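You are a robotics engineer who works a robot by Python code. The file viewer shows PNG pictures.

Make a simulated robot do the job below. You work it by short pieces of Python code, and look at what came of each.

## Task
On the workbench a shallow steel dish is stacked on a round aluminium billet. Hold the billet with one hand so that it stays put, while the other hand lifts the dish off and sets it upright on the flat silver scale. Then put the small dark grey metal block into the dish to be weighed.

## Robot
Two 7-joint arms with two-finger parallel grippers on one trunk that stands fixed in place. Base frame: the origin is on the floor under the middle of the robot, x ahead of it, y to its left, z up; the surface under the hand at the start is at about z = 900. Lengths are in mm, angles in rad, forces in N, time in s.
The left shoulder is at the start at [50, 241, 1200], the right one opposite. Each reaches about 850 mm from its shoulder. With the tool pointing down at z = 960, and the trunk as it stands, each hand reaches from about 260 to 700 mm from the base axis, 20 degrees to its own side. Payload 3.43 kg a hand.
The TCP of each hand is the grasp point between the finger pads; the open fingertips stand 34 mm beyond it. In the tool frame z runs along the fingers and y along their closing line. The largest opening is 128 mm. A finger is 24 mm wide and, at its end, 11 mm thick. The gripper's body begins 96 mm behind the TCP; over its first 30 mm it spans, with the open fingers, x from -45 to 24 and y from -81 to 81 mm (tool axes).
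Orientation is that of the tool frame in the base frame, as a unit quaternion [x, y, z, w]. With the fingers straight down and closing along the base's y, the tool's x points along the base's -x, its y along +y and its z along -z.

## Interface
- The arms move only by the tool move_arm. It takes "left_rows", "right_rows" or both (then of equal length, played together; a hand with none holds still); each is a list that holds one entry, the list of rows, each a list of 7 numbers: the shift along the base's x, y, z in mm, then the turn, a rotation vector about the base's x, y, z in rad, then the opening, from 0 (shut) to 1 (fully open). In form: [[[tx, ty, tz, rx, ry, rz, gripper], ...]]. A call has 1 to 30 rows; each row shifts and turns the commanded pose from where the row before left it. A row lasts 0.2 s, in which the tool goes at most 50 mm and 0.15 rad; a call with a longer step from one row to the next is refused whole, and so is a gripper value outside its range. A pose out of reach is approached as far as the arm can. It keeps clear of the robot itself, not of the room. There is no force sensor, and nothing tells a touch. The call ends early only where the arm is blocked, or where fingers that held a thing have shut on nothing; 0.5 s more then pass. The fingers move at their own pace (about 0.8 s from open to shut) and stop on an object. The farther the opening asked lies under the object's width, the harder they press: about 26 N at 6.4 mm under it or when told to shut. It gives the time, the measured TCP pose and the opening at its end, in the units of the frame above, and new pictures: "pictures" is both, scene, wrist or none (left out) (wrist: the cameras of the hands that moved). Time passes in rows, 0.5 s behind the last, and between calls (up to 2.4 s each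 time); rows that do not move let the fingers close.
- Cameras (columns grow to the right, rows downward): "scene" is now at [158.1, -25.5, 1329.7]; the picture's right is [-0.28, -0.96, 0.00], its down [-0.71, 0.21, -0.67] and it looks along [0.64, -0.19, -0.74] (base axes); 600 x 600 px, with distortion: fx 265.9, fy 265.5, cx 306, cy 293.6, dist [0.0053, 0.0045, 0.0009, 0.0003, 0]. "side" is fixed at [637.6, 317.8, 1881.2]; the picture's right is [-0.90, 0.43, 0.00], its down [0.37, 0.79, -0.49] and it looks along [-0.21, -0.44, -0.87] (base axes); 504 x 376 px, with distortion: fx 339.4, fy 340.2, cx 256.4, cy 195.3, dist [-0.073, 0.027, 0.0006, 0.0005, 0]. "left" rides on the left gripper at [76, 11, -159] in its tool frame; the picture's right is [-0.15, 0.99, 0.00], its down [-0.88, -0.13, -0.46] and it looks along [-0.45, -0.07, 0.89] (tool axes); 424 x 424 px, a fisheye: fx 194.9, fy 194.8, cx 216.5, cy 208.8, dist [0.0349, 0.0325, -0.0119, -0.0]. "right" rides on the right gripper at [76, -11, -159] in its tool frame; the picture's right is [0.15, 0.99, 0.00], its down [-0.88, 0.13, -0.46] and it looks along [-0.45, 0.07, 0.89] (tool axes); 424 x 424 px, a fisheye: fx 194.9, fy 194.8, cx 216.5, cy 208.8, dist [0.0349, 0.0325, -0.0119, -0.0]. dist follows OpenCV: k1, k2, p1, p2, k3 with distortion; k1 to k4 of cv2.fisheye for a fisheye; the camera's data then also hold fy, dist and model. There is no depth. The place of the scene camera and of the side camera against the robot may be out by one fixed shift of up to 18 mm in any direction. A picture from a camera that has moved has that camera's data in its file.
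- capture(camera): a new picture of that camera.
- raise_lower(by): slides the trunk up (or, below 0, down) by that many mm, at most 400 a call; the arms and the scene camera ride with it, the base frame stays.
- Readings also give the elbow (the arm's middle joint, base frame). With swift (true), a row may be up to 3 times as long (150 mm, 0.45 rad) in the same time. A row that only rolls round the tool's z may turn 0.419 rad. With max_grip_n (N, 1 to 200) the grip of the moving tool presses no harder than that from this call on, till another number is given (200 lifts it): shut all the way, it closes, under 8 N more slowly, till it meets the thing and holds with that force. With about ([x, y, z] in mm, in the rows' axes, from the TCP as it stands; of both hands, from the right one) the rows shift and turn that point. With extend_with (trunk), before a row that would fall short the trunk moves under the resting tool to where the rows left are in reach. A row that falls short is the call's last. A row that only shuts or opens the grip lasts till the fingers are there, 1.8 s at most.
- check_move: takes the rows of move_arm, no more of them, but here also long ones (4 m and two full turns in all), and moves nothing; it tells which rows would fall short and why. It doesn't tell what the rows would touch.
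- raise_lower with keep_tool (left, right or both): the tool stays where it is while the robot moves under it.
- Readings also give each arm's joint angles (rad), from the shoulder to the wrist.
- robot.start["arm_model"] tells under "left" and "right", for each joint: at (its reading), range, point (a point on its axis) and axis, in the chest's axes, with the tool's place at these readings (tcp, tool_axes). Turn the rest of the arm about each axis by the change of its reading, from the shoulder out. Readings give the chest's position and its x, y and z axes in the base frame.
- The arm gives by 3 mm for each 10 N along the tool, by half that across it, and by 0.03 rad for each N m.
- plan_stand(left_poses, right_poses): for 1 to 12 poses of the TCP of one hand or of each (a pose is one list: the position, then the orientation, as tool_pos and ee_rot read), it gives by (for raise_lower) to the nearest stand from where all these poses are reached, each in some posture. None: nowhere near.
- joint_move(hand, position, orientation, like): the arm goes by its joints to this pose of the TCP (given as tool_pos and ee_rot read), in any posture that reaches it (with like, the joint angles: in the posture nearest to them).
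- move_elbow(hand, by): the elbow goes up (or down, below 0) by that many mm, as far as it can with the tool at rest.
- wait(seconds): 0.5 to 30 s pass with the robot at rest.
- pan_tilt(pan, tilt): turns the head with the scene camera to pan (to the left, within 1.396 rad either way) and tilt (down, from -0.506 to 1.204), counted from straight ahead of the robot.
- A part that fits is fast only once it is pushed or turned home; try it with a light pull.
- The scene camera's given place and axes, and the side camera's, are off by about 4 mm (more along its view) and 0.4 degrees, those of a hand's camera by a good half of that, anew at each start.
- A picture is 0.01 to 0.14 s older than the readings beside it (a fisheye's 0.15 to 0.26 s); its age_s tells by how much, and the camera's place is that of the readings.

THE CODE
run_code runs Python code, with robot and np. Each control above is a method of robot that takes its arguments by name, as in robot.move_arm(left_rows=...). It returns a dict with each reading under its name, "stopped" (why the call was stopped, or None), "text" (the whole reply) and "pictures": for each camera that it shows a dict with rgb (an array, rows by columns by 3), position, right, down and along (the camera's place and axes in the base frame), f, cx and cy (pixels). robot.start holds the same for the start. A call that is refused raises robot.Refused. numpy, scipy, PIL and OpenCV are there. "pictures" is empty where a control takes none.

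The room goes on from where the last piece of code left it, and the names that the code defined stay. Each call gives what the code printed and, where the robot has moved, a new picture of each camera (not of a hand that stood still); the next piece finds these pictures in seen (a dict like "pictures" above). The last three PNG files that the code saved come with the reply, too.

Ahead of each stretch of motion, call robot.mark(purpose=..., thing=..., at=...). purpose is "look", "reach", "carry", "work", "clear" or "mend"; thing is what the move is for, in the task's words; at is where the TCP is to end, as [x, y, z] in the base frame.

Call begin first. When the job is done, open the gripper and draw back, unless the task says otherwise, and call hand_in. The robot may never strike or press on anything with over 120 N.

Request:
begin()

```text
The code runs in /workdir/runs/start0.
t: 0.0
left_tool_pos: [369.3, 44.9, 1262.6]
left_ee_rot: [0.0, 1.0, 0.0, 0.0]
left_gripper_width: 128.0
left_joint angles: [2.206, 0.291, -1.41, 1.47, -0.962, 1.932, -1.798]
left_elbow: [293.0, 310.3, 1382.2]
right_tool_pos: [374.1, -335.7, 1301.4]
right_ee_rot: [0.0, 1.0, 0.0, 0.0]
right_gripper_width: 127.9
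right_joint angles: [-0.223, 2.381, 0.709, 1.487, 2.375, -1.904, 0.452]
right_elbow: [120.0, -443.8, 1426.6]
trunk travel left (down, up): [-372.0, 29.0]
chest position: [0.3, -1.0, 1199.6]
chest axes: [[1.0, 0.0, 0.0], [0.0, 1.0, 0.0], [0.0, 0.0, 1.0]]
head pan, tilt: [-0.281, 0.838]
at 0 s; pictures: scene, right, left, side
```

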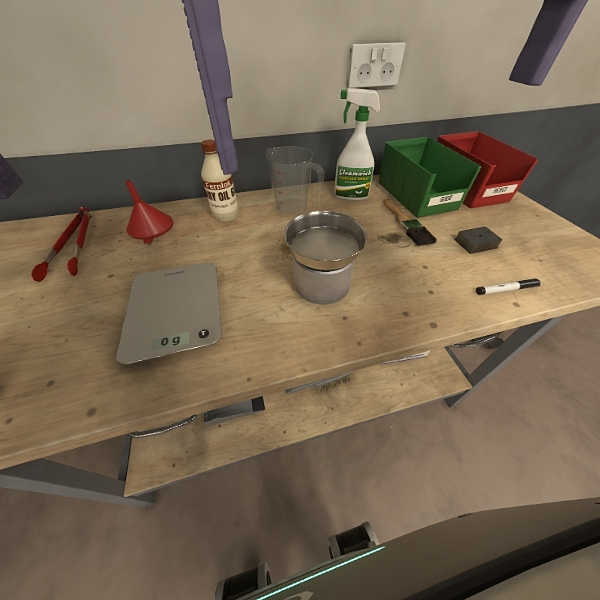

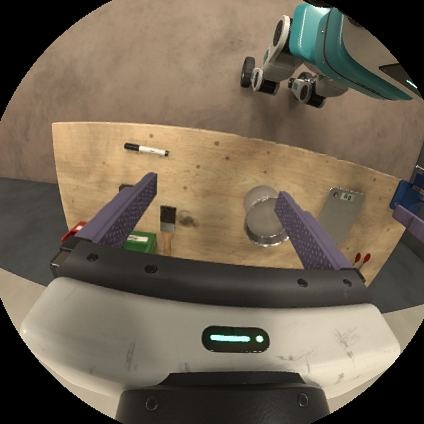

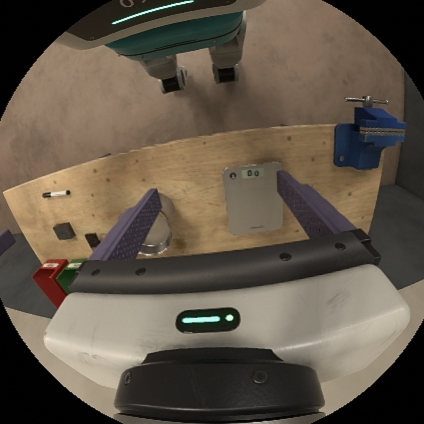

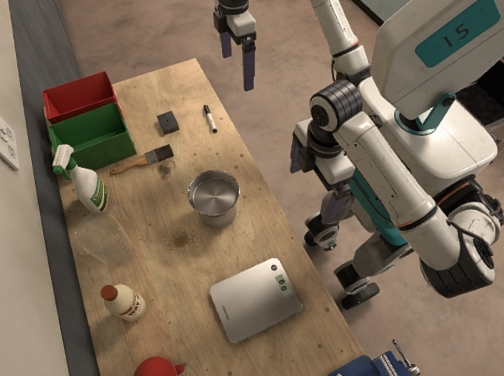

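```python
import cv2, json
from PIL import Image
S=robot.start
print(S.keys())
for k,p in S['pictures'].items():
    print(k,{a:(b if a!='rgb' else b.shape) for a,b in p.items()})
print(S['arm_model'])
def crop(p,box,sc,name):
    im=Image.fromarray(np.asarray(p['rgb']).astype(np.uint8)).crop(box)
    im=im.resize((im.width*sc,im.height*sc),Image.BICUBIC); im.save(name)
P=S['pictures']
crop(P['scene'],(265,195,385,315),8,'a.png')
crop(P['side'],(170,150,260,240),10,'b.png')
crop(P['right'],(225,170,315,260),10,'c.png')
```

```text
dict_keys(['stopped', 'text', 't', 'left_tool_pos', 'left_ee_rot', 'left_gripper_width', 'left_joint angles', 'left_elbow', 'right_tool_pos', 'right_ee_rot', 'right_gripper_width', 'right_joint angles', 'right_elbow', 'trunk travel left (down, up)', 'chest position', 'chest axes', 'head pan, tilt', 'pictures', 'arm_model'])
scene {'position': array([ 158.1,  -25.5, 1329.7]), 'right': array([-0.2778, -0.9606,  0.    ]), 'down': array([-0.7134,  0.2063, -0.6696]), 'along': array([ 0.6433, -0.186 , -0.7427]), 'f': 265.9, 'cx': 306.0, 'cy': 293.6, 'fy': 265.5, 'dist': array([0.0053, 0.0045, 0.0009, 0.0003, 0.    ]), 'model': 'radial', 'age_s': 0.046, 'rgb': (600, 600, 3)}
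right {'position': array([ 294.9, -347.3, 1460. ]), 'right': array([-0.1474,  0.989 , -0.0011]), 'down': array([0.8802, 0.1317, 0.4559]), 'along': array([ 0.4511,  0.0662, -0.89  ]), 'f': 194.9, 'cx': 216.5, 'cy': 208.8, 'fy': 194.8, 'dist': array([ 0.0349,  0.0325, -0.0119, -0.    ]), 'model': 'fisheye', 'age_s': 0.204, 'rgb': (424, 424, 3)}
left {'position': array([ 293.5,   57.1, 1421.4]), 'right': array([ 1.472e-01,  9.891e-01, -9.000e-04]), 'down': array([ 0.8808, -0.1307,  0.4553]), 'along': array([ 0.4501, -0.0679, -0.8904]), 'f': 194.9, 'cx': 216.5, 'cy': 208.8, 'fy': 194.8, 'dist': array([ 0.0349,  0.0325, -0.0119, -0.    ]), 'model': 'fisheye', 'age_s': 0.179, 'rgb': (424, 424, 3)}
side {'position': array([ 637.6,  317.8, 1881.2]), 'right': array([-0.9033,  0.429 ,  0.    ]), 'down': array([ 0.3739,  0.7874, -0.4901]), 'along': array([-0.2103, -0.4427, -0.8717]), 'f': 339.4, 'cx': 256.4, 'cy': 195.3, 'fy': 340.2, 'dist': array([-0.073 ,  0.027 ,  0.0006,  0.0005,  0.    ]), 'model': 'radial', 'age_s': 0.056, 'rgb': (376, 504, 3)}
{'left': {'at': [2.2054, 0.29182, -1.40953, 1.47027, -0.96203, 1.93173, -1.79734], 'range': [[-1.15192, 2.96706], [-0.40143, 2.56563], [-2.56563, 2.56563], [0.03491, 2.51327], [-2.86234, 2.86234], [-2.00713, 2.00713], [-3.00197, 3.00197]], 'point': [[50.0, 176.8, 0.0], [50.0, 241.2, 0.0], [121.7, 267.9, 52.8], [291.8, 311.4, 182.0], [327.0, 231.5, 226.6], [369.9, 45.5, 298.6], [369.9, 45.5, 243.6]], 'axis': [[0.0, -1.0, 0.0], [-0.5928, 0.0, 0.8053], [-0.7713, -0.2876, -0.5677], [0.6223, -0.1539, -0.7675], [-0.2102, 0.9116, -0.3532], [0.9744, 0.2246, -0.0001], [0.0001, 0.0001, 1.0]], 'slides': [False, False, False, False, False, False, False], 'tcp': [369.9, 45.5, 62.6], 'tool_axes': [[-1.0, -0.0001, 0.0001], [-0.0001, 1.0, -0.0001], [-0.0001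, -0.0001, -1.0]]}, 'right': {'at': [-0.22358, 2.3808, 0.70913, 1.48632, 2.37609, -1.90468, 0.45134], 'range': [[-1.15192, 2.96706], [-0.40143, 2.56563], [-2.56563, 2.56563], [0.03491, 2.51327], [-2.86234, 2.86234], [-2.00713, 2.00713], [-3.00197, 3.00197]], 'point': [[50.0, -176.7, 0.0], [50.0, -241.1, 0.0], [64.9, -305.3, 65.7], [116.6, -445.5, 224.3], [200.0, -420.5, 269.4], [373.4, -336.5, 336.4], [373.4, -336.5, 281.4]], 'axis': [[0.0, -1.0, 0.0], [-0.9751, 0.0, 0.2218], [0.1606, -0.6895, 0.7062], [-0.5189, 0.5497, 0.6547], [0.8502, 0.4118, 0.3281], [0.436, -0.9, -0.0002], [0.0002, 0.0003, -1.0]], 'slides': [False, False, False, False, False, False, False], 'tcp': [373.5, -336.4, 100.4], 'tool_axes': [[-1.0, 0.0002, -0.0002], [0.0002, 1.0, 0.0003], [0.0002, 0.0003, -1.0]]}}
at 0 s; pictures: a.png, b.png, c.png
```

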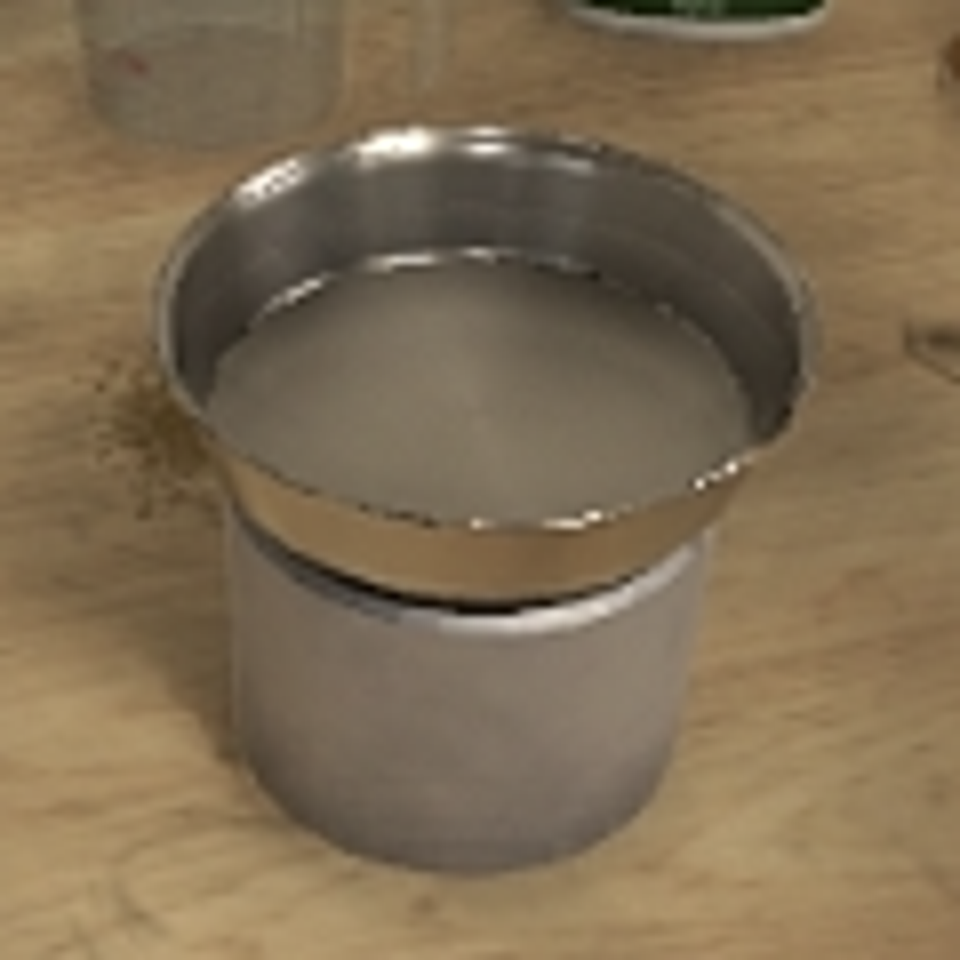

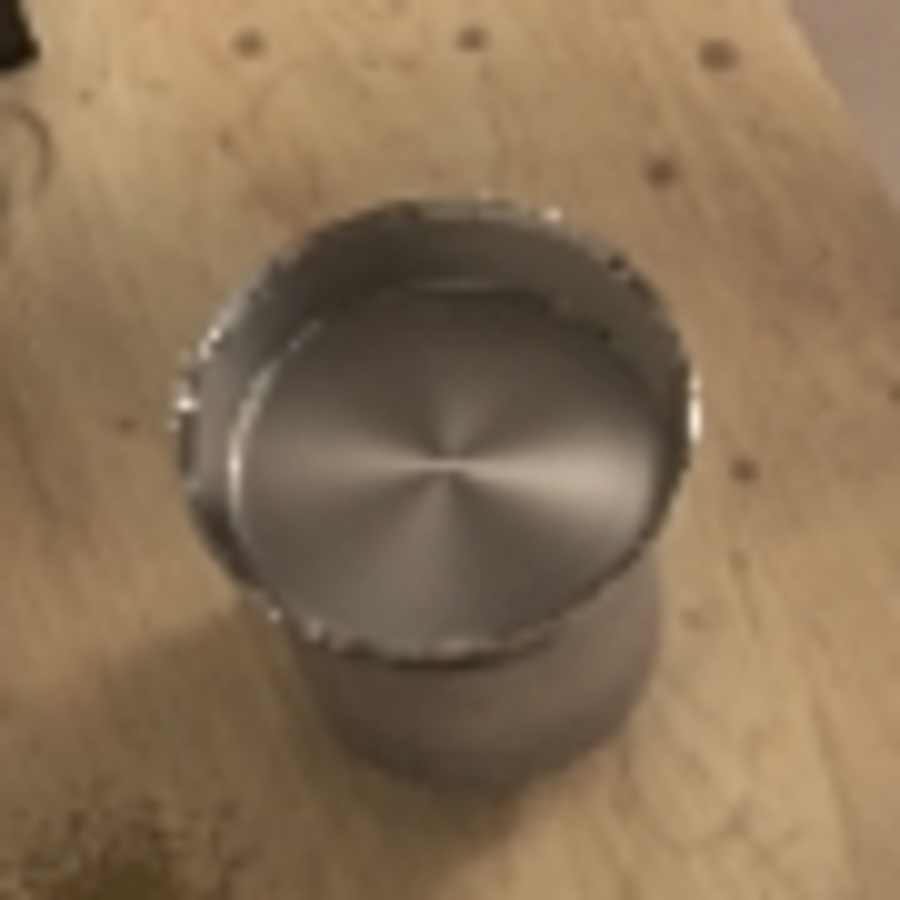

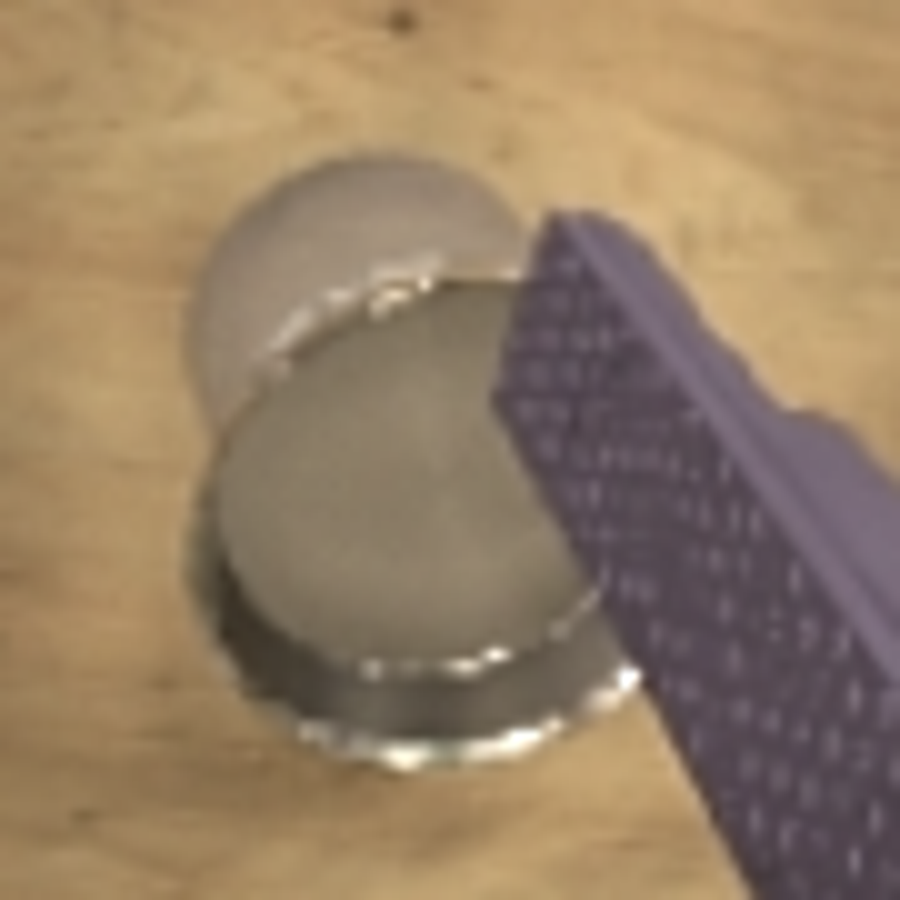

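```python
from scipy.spatial.transform import Rotation as Rot
from scipy.optimize import least_squares
def KD(p): return np.array([[p['f'],0,p['cx']],[0,p['fy'],p['cy']],[0,0,1.]]),np.array(p['dist'],float)
def RM(p):
    M=np.array([p['right'],p['down'],p['along']],float); u,s,vt=np.linalg.svd(M); return u@vt
def proj(p,X):
    X=np.atleast_2d(np.array(X,float)); c=(X-p['position'])@RM(p).T; K,D=KD(p)
    if p['model']=='fisheye':
        r=np.hypot(c[:,0],c[:,1]); th=np.arctan2(r,c[:,2]); td=th*(1+D[0]*th**2+D[1]*th**4+D[2]*th**6+D[3]*th**8)
        s=td/np.maximum(r,1e-9); return np.c_[K[0,0]*c[:,0]*s+K[0,2],K[1,1]*c[:,1]*s+K[1,2]]
    return cv2.projectPoints(c.reshape(-1,1,3),np.zeros(3),np.zeros(3),K,D)[0].reshape(-1,2)
def ray(p,uv):
    uv=np.array(uv,float).reshape(-1,1,2); K,D=KD(p)
    n=(cv2.fisheye.undistortPoints(uv,K,D) if p['model']=='fisheye' else cv2.undistortPoints(uv,K,D)).reshape(-1,2)
    d=np.c_[n,np.ones(len(n))]@RM(p); return d/np.linalg.norm(d,axis=1)[:,None]
def onz(p,uv,z):
    d=ray(p,uv); return p['position']+d*((z-p['position'][2])/d[:,2])[:,None]
def tri(obs):
    A=np.zeros((3,3));b=np.zeros(3)
    for p,uv in obs:
        d=ray(p,uv)[0];M=np.eye(3)-np.outer(d,d);A+=M;b+=M@p['position']
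    X=np.linalg.solve(A,b);return X,[np.round(proj(p,X)[0]-uv,1) for p,uv in obs]
np.set_printoptions(precision=2,suppress=True)
def avg(cam,n=6):
    ps=[robot.capture(camera=cam)['pictures'][cam] for i in range(n)]
    q=dict(ps[0]); q['rgb']=np.mean([np.asarray(p['rgb'],float) for p in ps],0).round().astype(np.uint8); return q
P0={c:avg(c) for c in ['scene','side','left','right']}
for c in P0: print(c,P0[c]['position'],P0[c]['along'])
crop(P0['scene'],(300,180,600,380),4,'a.png')
crop(P0['right'],(100,120,400,280),4,'b.png')
crop(P0['left'],(20,130,320,280),4,'c.png')
```

```text
scene [ 158.1  -25.5 1329.7] [ 0.64 -0.19 -0.74]
side [ 637.6  317.8 1881.2] [-0.21 -0.44 -0.87]
left [ 293.5   57.1 1421.4] [ 0.45 -0.07 -0.89]
right [ 294.9 -347.3 1460. ] [ 0.45  0.07 -0.89]
at 0 s; pictures: a.png, b.png, c.png
```

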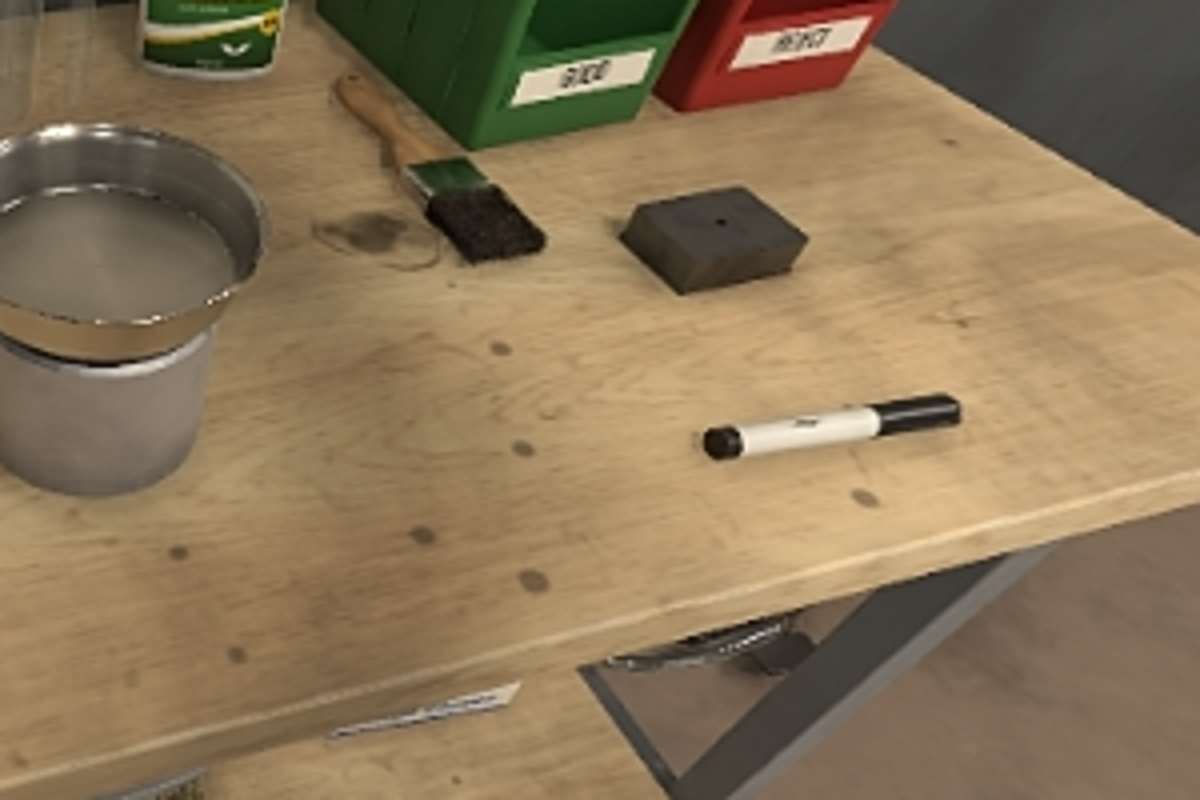

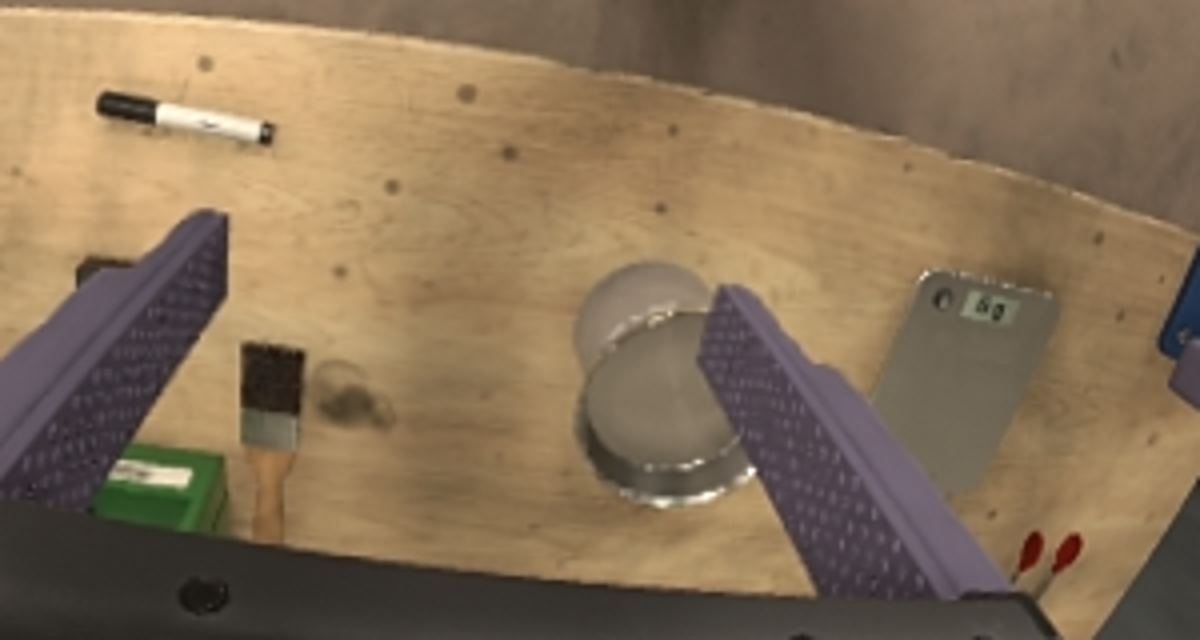

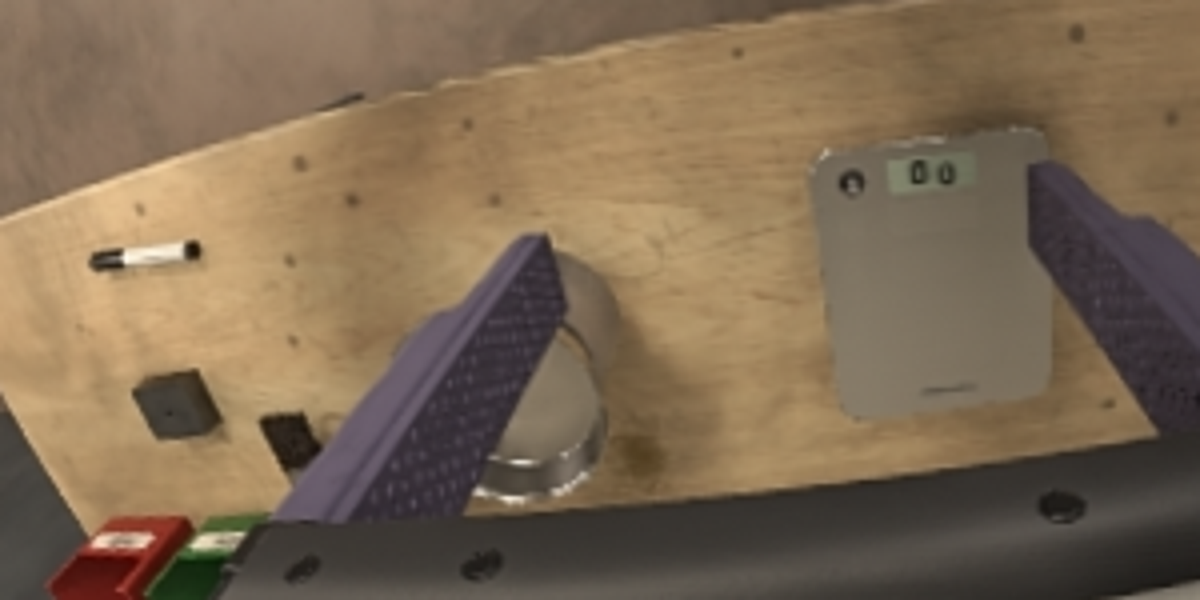

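```python
crop(P0['scene'],(30,240,330,440),4,'a.png')
crop(P0['side'],(120,90,320,250),6,'b.png')
crop(P0['side'],(160,210,360,370),6,'c.png')
```

```text
at 0 s; pictures: a.png, b.png, c.png
```

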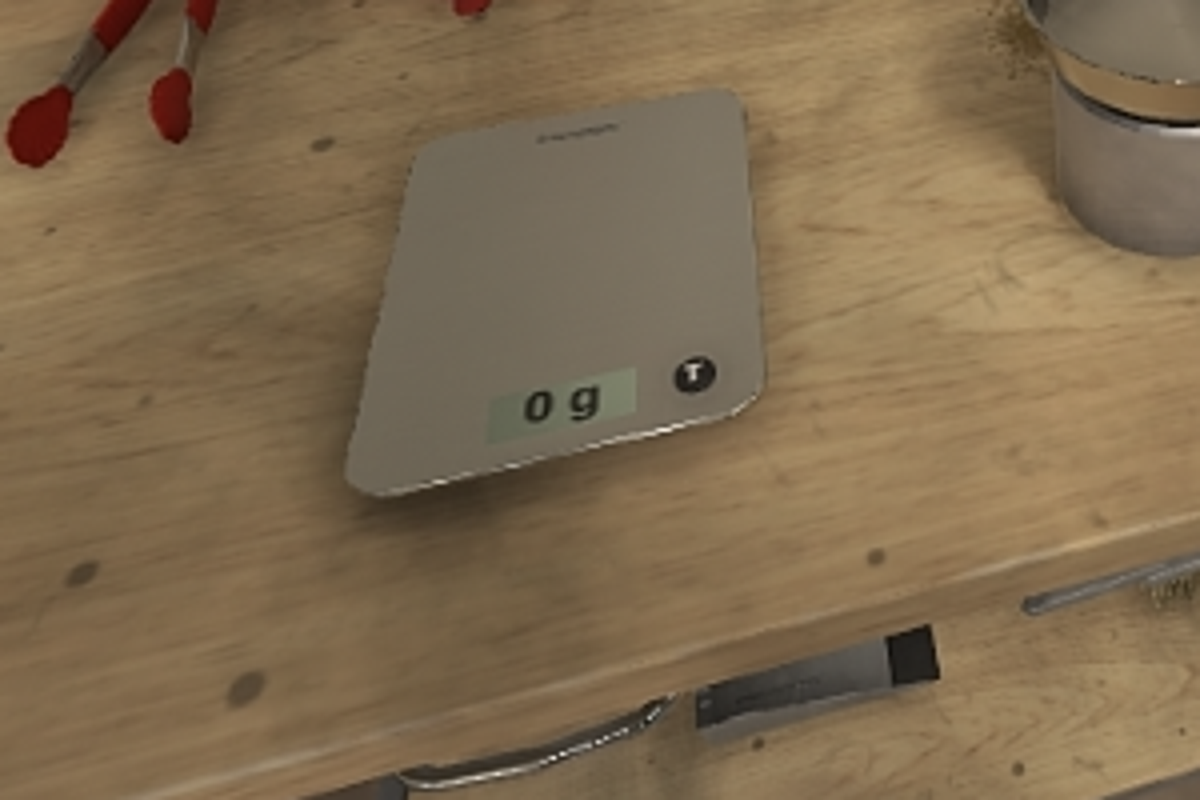

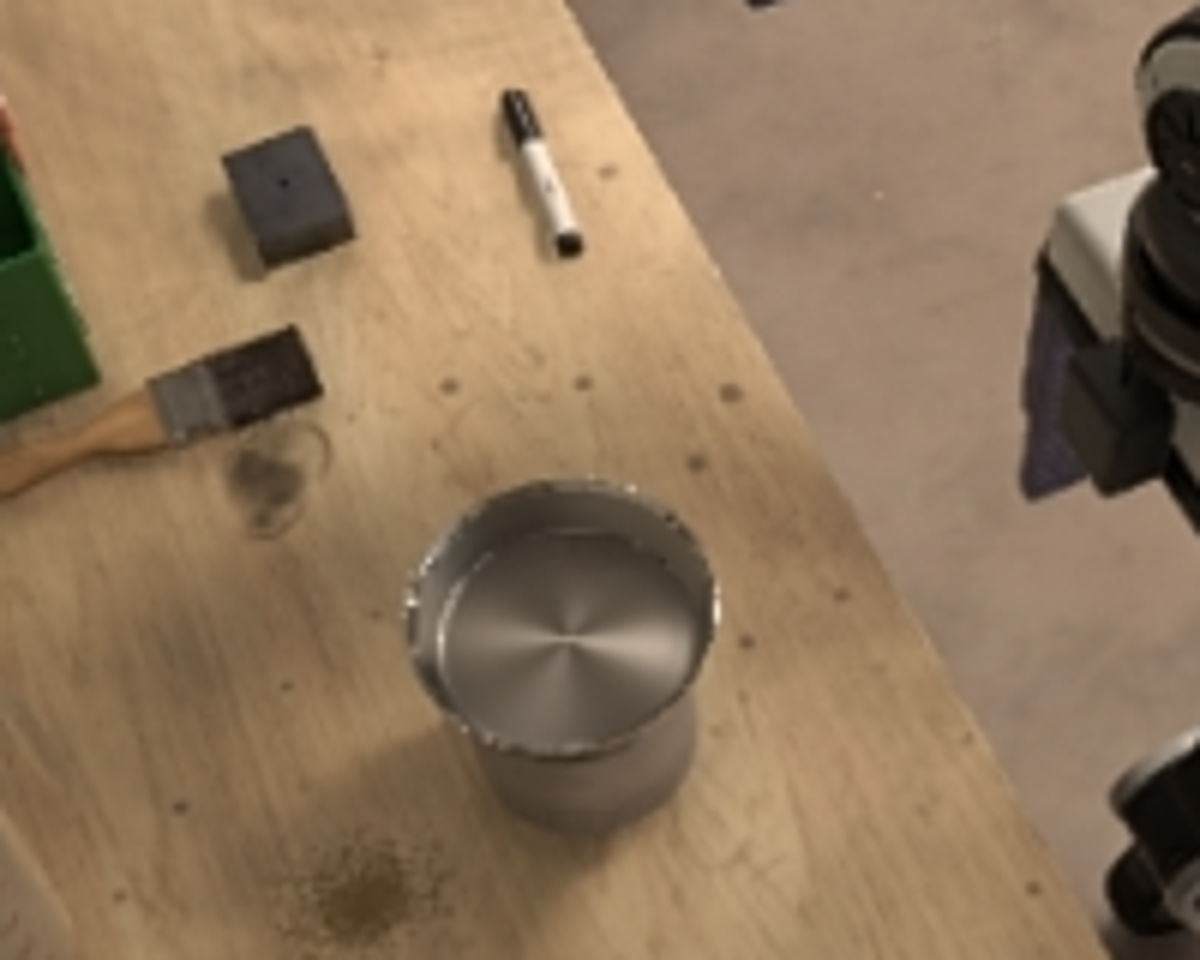

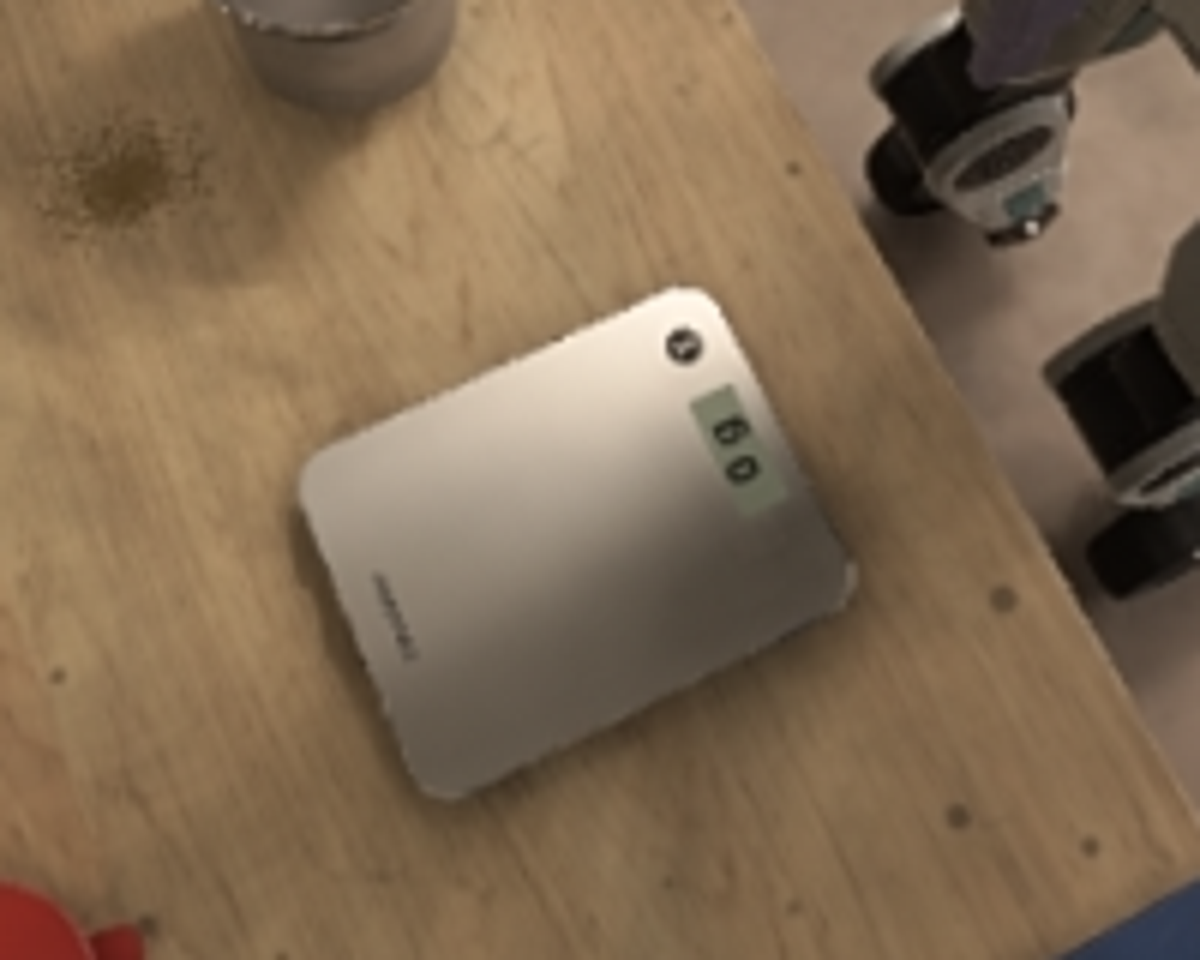

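```python
def cp(box,sc): return lambda x,y: np.array([box[0]+(x+.5)/sc-.5,box[1]+(y+.5)/sc-.5])
s1=cp((300,180),4);s2=cp((30,240),4);r1=cp((100,120),4);l1=cp((20,130),4);d1=cp((120,90),6);d2=cp((160,210),6)
KN=[dict(scene=s1(500,348),right=r1(340,271),left=l1(293,341),side=d1(449,386)),
dict(scene=s1(522,449),right=r1(392,187),left=l1(290,260),side=d1(583,383)),
dict(scene=s1(423,535),right=r1(509,153),left=l1(351,200),side=d1(697,463)),
dict(scene=s1(533,581),right=r1(466,93),left=l1(299,163),side=d1(730,392)),
dict(scene=s1(864,497),right=r1(205,63),left=l1(139,208),side=d1(607,172)),
dict(scene=s1(178,553),right=r1(660,208),left=l1(494,200),side=d1(746,642)),
dict(scene=s1(237,654),right=r1(672,130),left=l1(467,124),side=d1(841,595)),
dict(scene=s2(877,557),right=r1(907,166),left=l1(738,52),side=d1(1034,888)),
dict(scene=s2(245,688),right=r1(1098,238),left=l1(1076,34),side=d2(1003,599)),
dict(scene=s2(82,574),right=r1(1120,315),left=l1(1171,118),side=d2(958,817)),
dict(scene=s2(321,145),right=r1(991,514),left=l1(1107,404))]
FR=[dict(scene=s2(695,374),right=r1(943,299),left=l1(851,183),side=d2(683,346)),
dict(scene=s1(721,222),left=l1(169,412),side=d1(284,183)),
dict(scene=s2(538,407),left=l1(946,174),side=d2(742,470)),
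dict(scene=s2(578,133),left=l1(948,389),side=d2(394,617))]
for k in KN+FR:
    print(tri([(P0[c],k[c]) for c in k])[0], tri([(P0[c],k[c]) for c in k if c in('left','right')]) if 'right' in k else '')
cams=['scene','side','left','right']
def adj(p,v):
    q=dict(p);q['position']=p['position']+v[:3];R=Rot.from_rotvec(v[3:6])
    for a in('right','down','along'):q[a]=R.apply(p[a])
    return q
sig={'scene':(9,.007),'side':(9,.007),'left':(2.2,.005),'right':(2.2,.005)}
def res(x):
    r=[];C={}
    for i,c in enumerate(cams):
        v=x[6*i:6*i+6];C[c]=adj(P0[c],v);r+=list(v[:3]/sig[c][0])+list(v[3:]/sig[c][1])
    z=x[24];j=25
    for k in KN:
        X=[x[j],x[j+1],z];j+=2
        for c in k:r+=list((proj(C[c],X)[0]-k[c])/.3)
    for k in FR:
        X=x[j:j+3];j+=3
        for c in k:r+=list((proj(C[c],X)[0]-k[c])/.3)
    return np.array(r)
x0=np.r_[np.zeros(24),900,np.concatenate([tri([(P0[c],k[c]) for c in k])[0][:2] for k in KN]),np.concatenate([tri([(P0[c],k[c]) for c in k])[0] for k in FR])]
o=least_squares(res,x0,x_scale='jac');x=o.x
print(o.cost,len(o.fun),np.abs(o.fun).max())
with np.printoptions(precision=4): print(x[:24].reshape(4,6))
print(x[24],np.sqrt(np.linalg.inv(o.jac.T@o.jac)[24,24]));print(x[25:25+2*len(KN)].reshape(-1,2));print(x[25+2*len(KN):].reshape(-1,3))
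C={c:adj(P0[c],x[6*i:6*i+6]) for i,c in enumerate(cams)};ZT=x[24];XB=x.copy()
```

```text
[ 523.02 -416.98  905.05] (array([ 520.3 , -414.51,  895.97]), [array([ 0. , -0.3]), array([0.1, 0.3])])
[ 450.67 -384.26  905.33] (array([ 447.7 , -381.65,  896.44]), [array([ 0. , -0.4]), array([0.1, 0.3])])
[ 412.79 -303.27  906.91] (array([ 409.31, -300.3 ,  899.08]), [array([ 0. , -0.3]), array([0.1, 0.3])])
[ 374.7  -340.53  905.79] (array([ 371.03, -337.6 ,  897.39]), [array([ 0. , -0.2]), array([0. , 0.2])])
[ 374.42 -531.4   904.49] (array([ 370.83, -529.75,  895.34]), [array([ 0. , -0.3]), array([0.1, 0.2])])
[ 435.51 -183.92  907.04] (array([ 431.55, -180.68,  900.26]), [array([ 0. , -0.3]), array([0.1, 0.3])])
[ 375.91 -188.59  906.76] (array([ 372.05, -185.18,  899.72]), [array([ 0. , -0.1]), array([0. , 0.1])])
[362.19  10.47 908.59] (array([358.24,  14.03, 900.95]), [array([ 0. , -0.1]), array([0. , 0.1])])
[375.94 239.84 910.33] (array([371.92, 240.88, 905.28]), [array([ 0., -0.]), array([0., 0.])])
[441.81 312.11 909.78] (array([437.02, 311.98, 905.92]), [array([ 0. , -0.1]), array([0. , 0.1])])
[671.72 264.1  919.03] (array([678.35, 271.09, 903.44]), [array([ 0. , -0.4]), array([0.1, 0.5])])
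[458.23  73.7  928.44] (array([453.5 ,  75.75, 923.89]), [array([ 0.1, -0.3]), array([0.1, 0.4])])
[ 568.95 -596.32  924.82] 
[461.53 138.6  929.46] 
[635.01 130.04 927.91] 
10.149710561607188 136 1.6432410274921696
[[ -0.9845   1.5887 -14.7892  -0.0032   0.004    0.0022]
 [ -6.4288   4.8121  -8.1485   0.0018   0.0006  -0.0029]
 [ -0.1629   0.1886   3.0842  -0.0002  -0.0036  -0.0004]
 [  0.6059  -0.5711  -1.7136  -0.0003  -0.0011  -0.0014]]
899.7359820724475 4.588146411060846
[[ 520.48 -414.83]
 [ 448.22 -382.03]
 [ 410.74 -301.67]
 [ 372.33 -338.24]
 [ 371.99 -528.65]
 [ 433.49 -182.02]
 [ 373.62 -186.6 ]
 [ 360.38   12.8 ]
 [ 374.79  244.51]
 [ 441.36  316.79]
 [ 683.83  274.64]]
[[ 457.08   76.3   919.16]
 [ 561.86 -584.77  925.54]
 [ 459.28  141.6   917.72]
 [ 633.12  132.54  918.01]]
at 0 s; pictures: none, as the robot has not moved
```

```python
a=cp((265,195),8);b=cp((170,150),10);c_=cp((225,170),10)
def fitc(obs,x0,fix={}):
    idx=[i for i in range(4) if i not in fix]
    def full(v):
        x=np.array(x0,float);x[idx]=v
        for i in fix:x[i]=fix[i]
        return x
    def r(v):
        x=full(v);return np.concatenate([np.linalg.norm(onz(p,uv,x[2])[:,:2]-x[:2],axis=1)-x[3] for p,uv in obs])
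    o=least_squares(r,np.array(x0,float)[idx]);return full(o.x),np.std(o.fun)
rim=[(C['scene'],[a(*q) for q in [(157,315),(200,225),(300,152),(450,125),(600,143),(720,192),(800,275),(820,345),(790,425),(590,525),(480,532),(370,517),(260,472),(185,402)]]),
(C['side'],[b(*q) for q in [(172,420),(200,335),(280,250),(400,200),(490,195),(560,212),(650,285),(700,400),(680,490),(620,580),(540,640),(430,665),(310,640),(230,575),(185,500)]]),
(C['right'],[c_(*q) for q in [(185,550),(240,690),(310,745),(400,768),(520,752),(630,690)]])]
print('rim',fitc(rim,[510,-150,1000,65]))
base=[(C['scene'],[a(*q) for q in [(245,730),(290,805),(370,855),(460,872),(560,855),(640,800),(678,730)]]),
(C['side'],[b(*q) for q in [(300,680),(350,755),(470,790),(580,755),(650,680),(663,610)]]),
(C['right'],[c_(*q) for q in [(188,330),(230,220),(300,168),(380,150),(460,175),(520,235)]])]
B=fitc(base,[510,-150,900,50],{2:ZT});print('base',B,fitc(base,[510,-150,900,50]))
top=[(C['scene'],[a(*q) for q in [(228,525),(280,580),(380,622),(480,634),(580,622),(660,585),(712,535)]])]
print('top',fitc(top,[510,-150,970,50],{0:B[0][0],1:B[0][1]}))
fl=[(C['scene'],[a(*q) for q in [(212,385),(250,322),(310,288),(410,260),(500,253),(580,268),(670,310),(730,370),(750,420)]]),
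(C['side'],[b(*q) for q in [(235,470),(260,390),(315,325),(440,285),(520,292),(610,335)]]),(C['right'],[c_(*q) for q in [(220,510),(270,615),(370,667),(490,657),(570,620)]])]
print('floor',fitc(fl,[510,-150,975,50]))
# block
for n,ob in dict(top_nearL=[('scene',s1(688,257)),('side',d1(346,208))],top_farL=[('scene',s1(638,206)),('side',d1(257,240))],top_farR=[('scene',s1(742,185)),('side',d1(221,158))],top_nearR=[('scene',s1(809,236)),('side',d1(309,124))],bot_nearL=[('scene',s1(682,295)),('side',d1(355,237))],bot_farL=[('scene',s1(620,238)),('side',d1(267,268))]).items():
    print(n,tri([(C[k],u) for k,u in ob]))
print('scale',onz(C['scene'],[s2(420,143),s2(742,83),s2(768,408),s2(337,503)],918),onz(C['side'],[d2(428,812),d2(290,468),d2(703,273),d2(870,598)],918))
print('pen',onz(C['scene'],[s1(705,443),s1(960,408)],908),'brush',onz(C['scene'],[s1(470,262),s1(545,245),s1(345,80)],905))
print('bins',onz(C['scene'],[s1(470,150),s1(635,120),s1(680,112),s1(838,87)],900),'edge',onz(C['scene'],[s1(0,790),s1(1200,465)],900))
print('spray,jug,bottle,funnel',onz(C['scene'],[(352,198),(290,214),(226,221),(150,235)],900))
crop(P0['scene'],(445,215,515,265),14,'a.png');crop(P0['side'],(148,102,188,142),20,'b.png');crop(P0['left'],(45,212,85,248),20,'c.png')
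```

```text
rim (array([ 532.93, -167.97, 1031.46,   75.85]), np.float64(1.3538992540816122))
base (array([ 534.3 , -169.21,  899.74,   58.48]), np.float64(1.1099592114469237)) (array([ 533.98, -169.04,  901.91,   59.02]), np.float64(0.9812054755082725))
top (array([ 534.3 , -169.21,  987.48,   62.25]), np.float64(1.1590204848993588))
floor (array([ 532.17, -167.84, 1003.86,   63.11]), np.float64(0.8464030074113672))
top_nearL (array([ 535.02, -541.22,  929.56]), [array([ 1.3, -0.6]), array([0.1, 0.8])])
top_farL (array([ 590.64, -548.25,  925.1 ]), [array([ 0.2, -0.1]), array([0. , 0.1])])
top_farR (array([ 590.62, -622.81,  925.91]), [array([-0.5,  0.2]), array([-0. , -0.3])])
top_nearR (array([ 532.82, -621.7 ,  928.27]), [array([-0.,  0.]), array([-0., -0.])])
bot_nearL (array([ 533.34, -548.78,  898.65]), [array([-0.1,  0.1]), array([-0. , -0.1])])
bot_farL (array([ 590.67, -546.81,  900.8 ]), [array([ 0., -0.]), array([0., 0.])])
scale [[647.92 212.17 918.  ]
 [651.14  45.64 918.  ]
 [431.35  46.81 918.  ]
 [433.99 215.41 918.  ]] [[652.37 215.17 918.  ]
 [650.45  49.44 918.  ]
 [431.81  47.57 918.  ]
 [433.97 218.74 918.  ]]
pen [[ 420.06 -468.41  908.  ]
 [ 404.93 -616.24  908.  ]] brush [[ 590.35 -436.47  905.  ]
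 [ 592.8  -491.34  905.  ]
 [ 812.88 -466.    905.  ]]
bins [[ 708.47 -510.81  900.  ]
 [ 710.91 -648.44  900.  ]
 [ 711.36 -687.39  900.  ]
 [ 709.12 -825.97  900.  ]] edge [[ 340.65  -67.5   900.  ]
 [ 343.69 -710.33  900.  ]]
spray,jug,bottle,funnel [[ 858.24 -374.95  900.  ]
 [ 821.42 -168.52  900.  ]
 [ 834.38   10.53  900.  ]
 [ 821.3   205.21  900.  ]]
at 0 s; pictures: a.png, b.png, c.png
```

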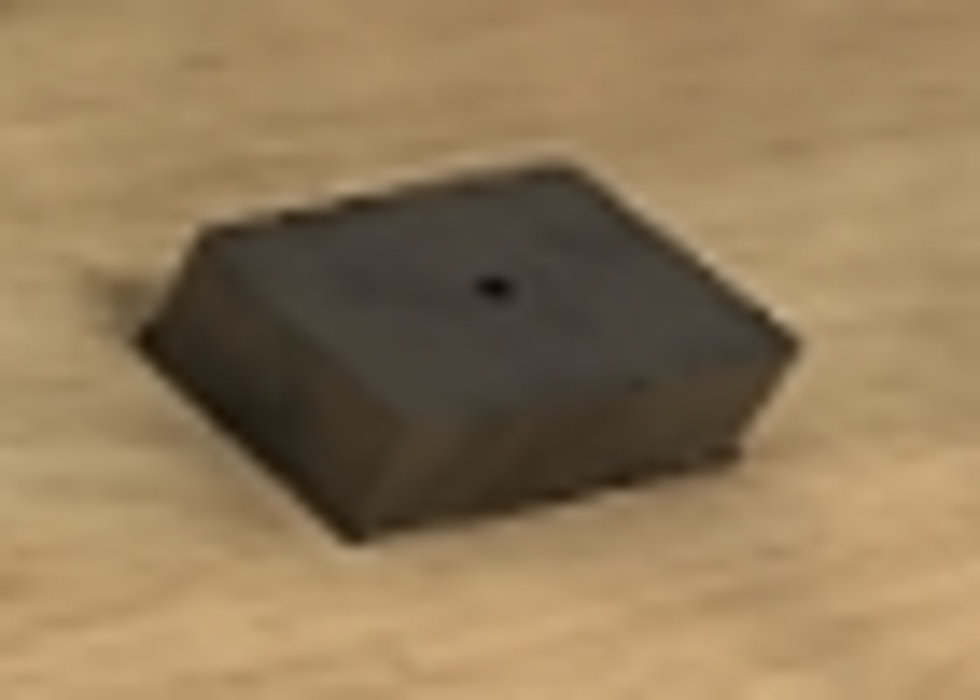

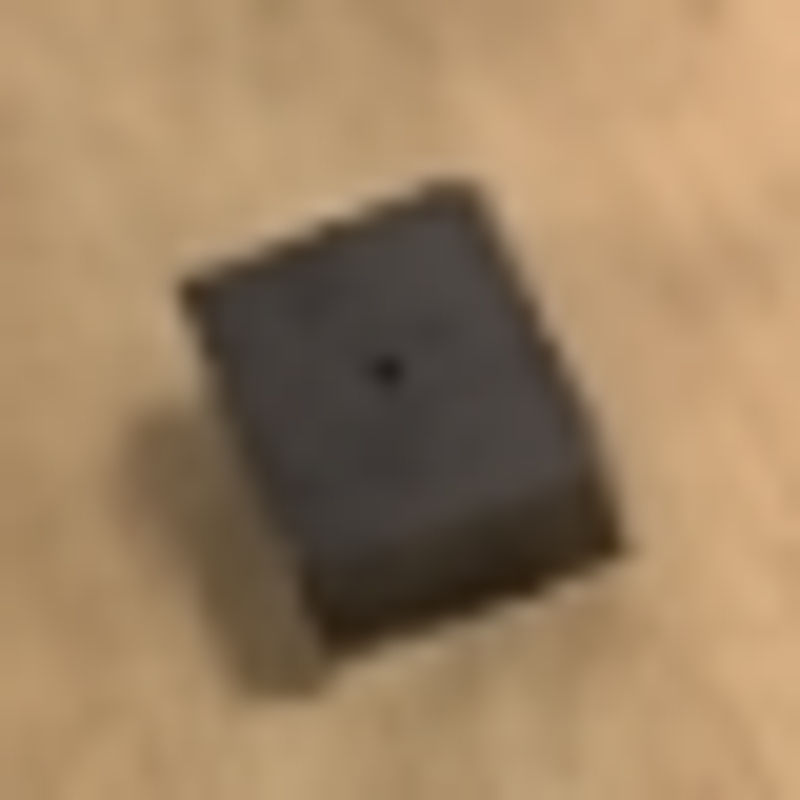

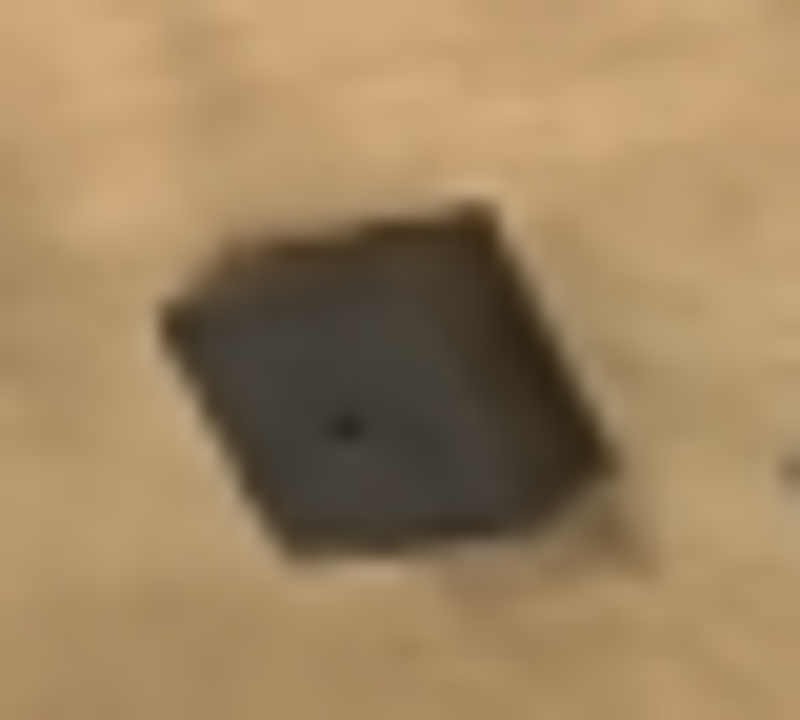

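```python
from scipy.ndimage import map_coordinates,gaussian_filter1d
def circ(cx,cy,z,r,n=90):
    t=np.linspace(0,2*np.pi,n);return np.c_[cx+r*np.cos(t),cy+r*np.sin(t),np.full(n,z)]
def over(p,box,sc,name,curves,gain=1):
    im=Image.fromarray(np.clip(np.asarray(p['rgb'],float)*gain,0,255).astype(np.uint8)).crop(box);im=np.array(im.resize((im.width*sc,im.height*sc),Image.BICUBIC))
    cols=[(255,0,0),(0,255,0),(0,128,255),(255,255,0),(255,0,255),(0,255,255)]
    for i,X in enumerate(curves):
        uv=(proj(p,X)-box[:2]+.5)*sc-.5
        for u in uv: cv2.circle(im,(int(round(u[0])),int(round(u[1]))),1,cols[i%6],-1)
    Image.fromarray(im).save(name)
im=P0['scene']['rgb'].astype(float);ch=im[...,2]/im.sum(2)
az=[]
for v in range(264,285,3):
    e=[]
    for lo,hi in((288,300),(344,358)):
        u=np.arange(lo,hi,.1);g=np.abs(gaussian_filter1d(map_coordinates(ch,[np.full(len(u),v),u],order=1),8,order=1));e.append(u[g.argmax()])
    d=ray(C['scene'],[(e[0],v),(e[1],v)]);A=np.arctan2(d[:,1],d[:,0]);az.append(A)
    D=np.linalg.norm(np.array([533.3,-168.4])-C['scene']['position'][:2]);print(v,np.round(e,1),np.degrees(A),2*D*np.sin((A[0]-A[1])/2))
cur=[circ(533.3,-168.4,900,58),circ(533.3,-168.4,998,58),circ(533,-168,1031,75.5),circ(533,-168,1003,62)]
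over(C['scene'],(265,195,385,315),8,'a.png',cur);over(C['side'],(170,150,260,240),10,'b.png',cur);over(C['left'],(110,180,190,265),10,'c.png',cur)
```

```text
264 [292.8 347.9] [-12.43 -28.06] 109.61523300224191
267 [293.  353.2] [-12.45 -29.66] 120.58638999335648
270 [293.4 352.6] [-12.53 -29.65] 119.94541439613661
273 [293.3 351.8] [-12.46 -29.58] 119.92869184610916
276 [293.4 351.3] [-12.45 -29.59] 120.08682840385607
279 [293.3 350.8] [-12.38 -29.6 ] 120.66998470034302
282 [293.5 350.2] [-12.4  -29.59] 120.42504610554076
at 0 s; pictures: a.png, b.png, c.png
```

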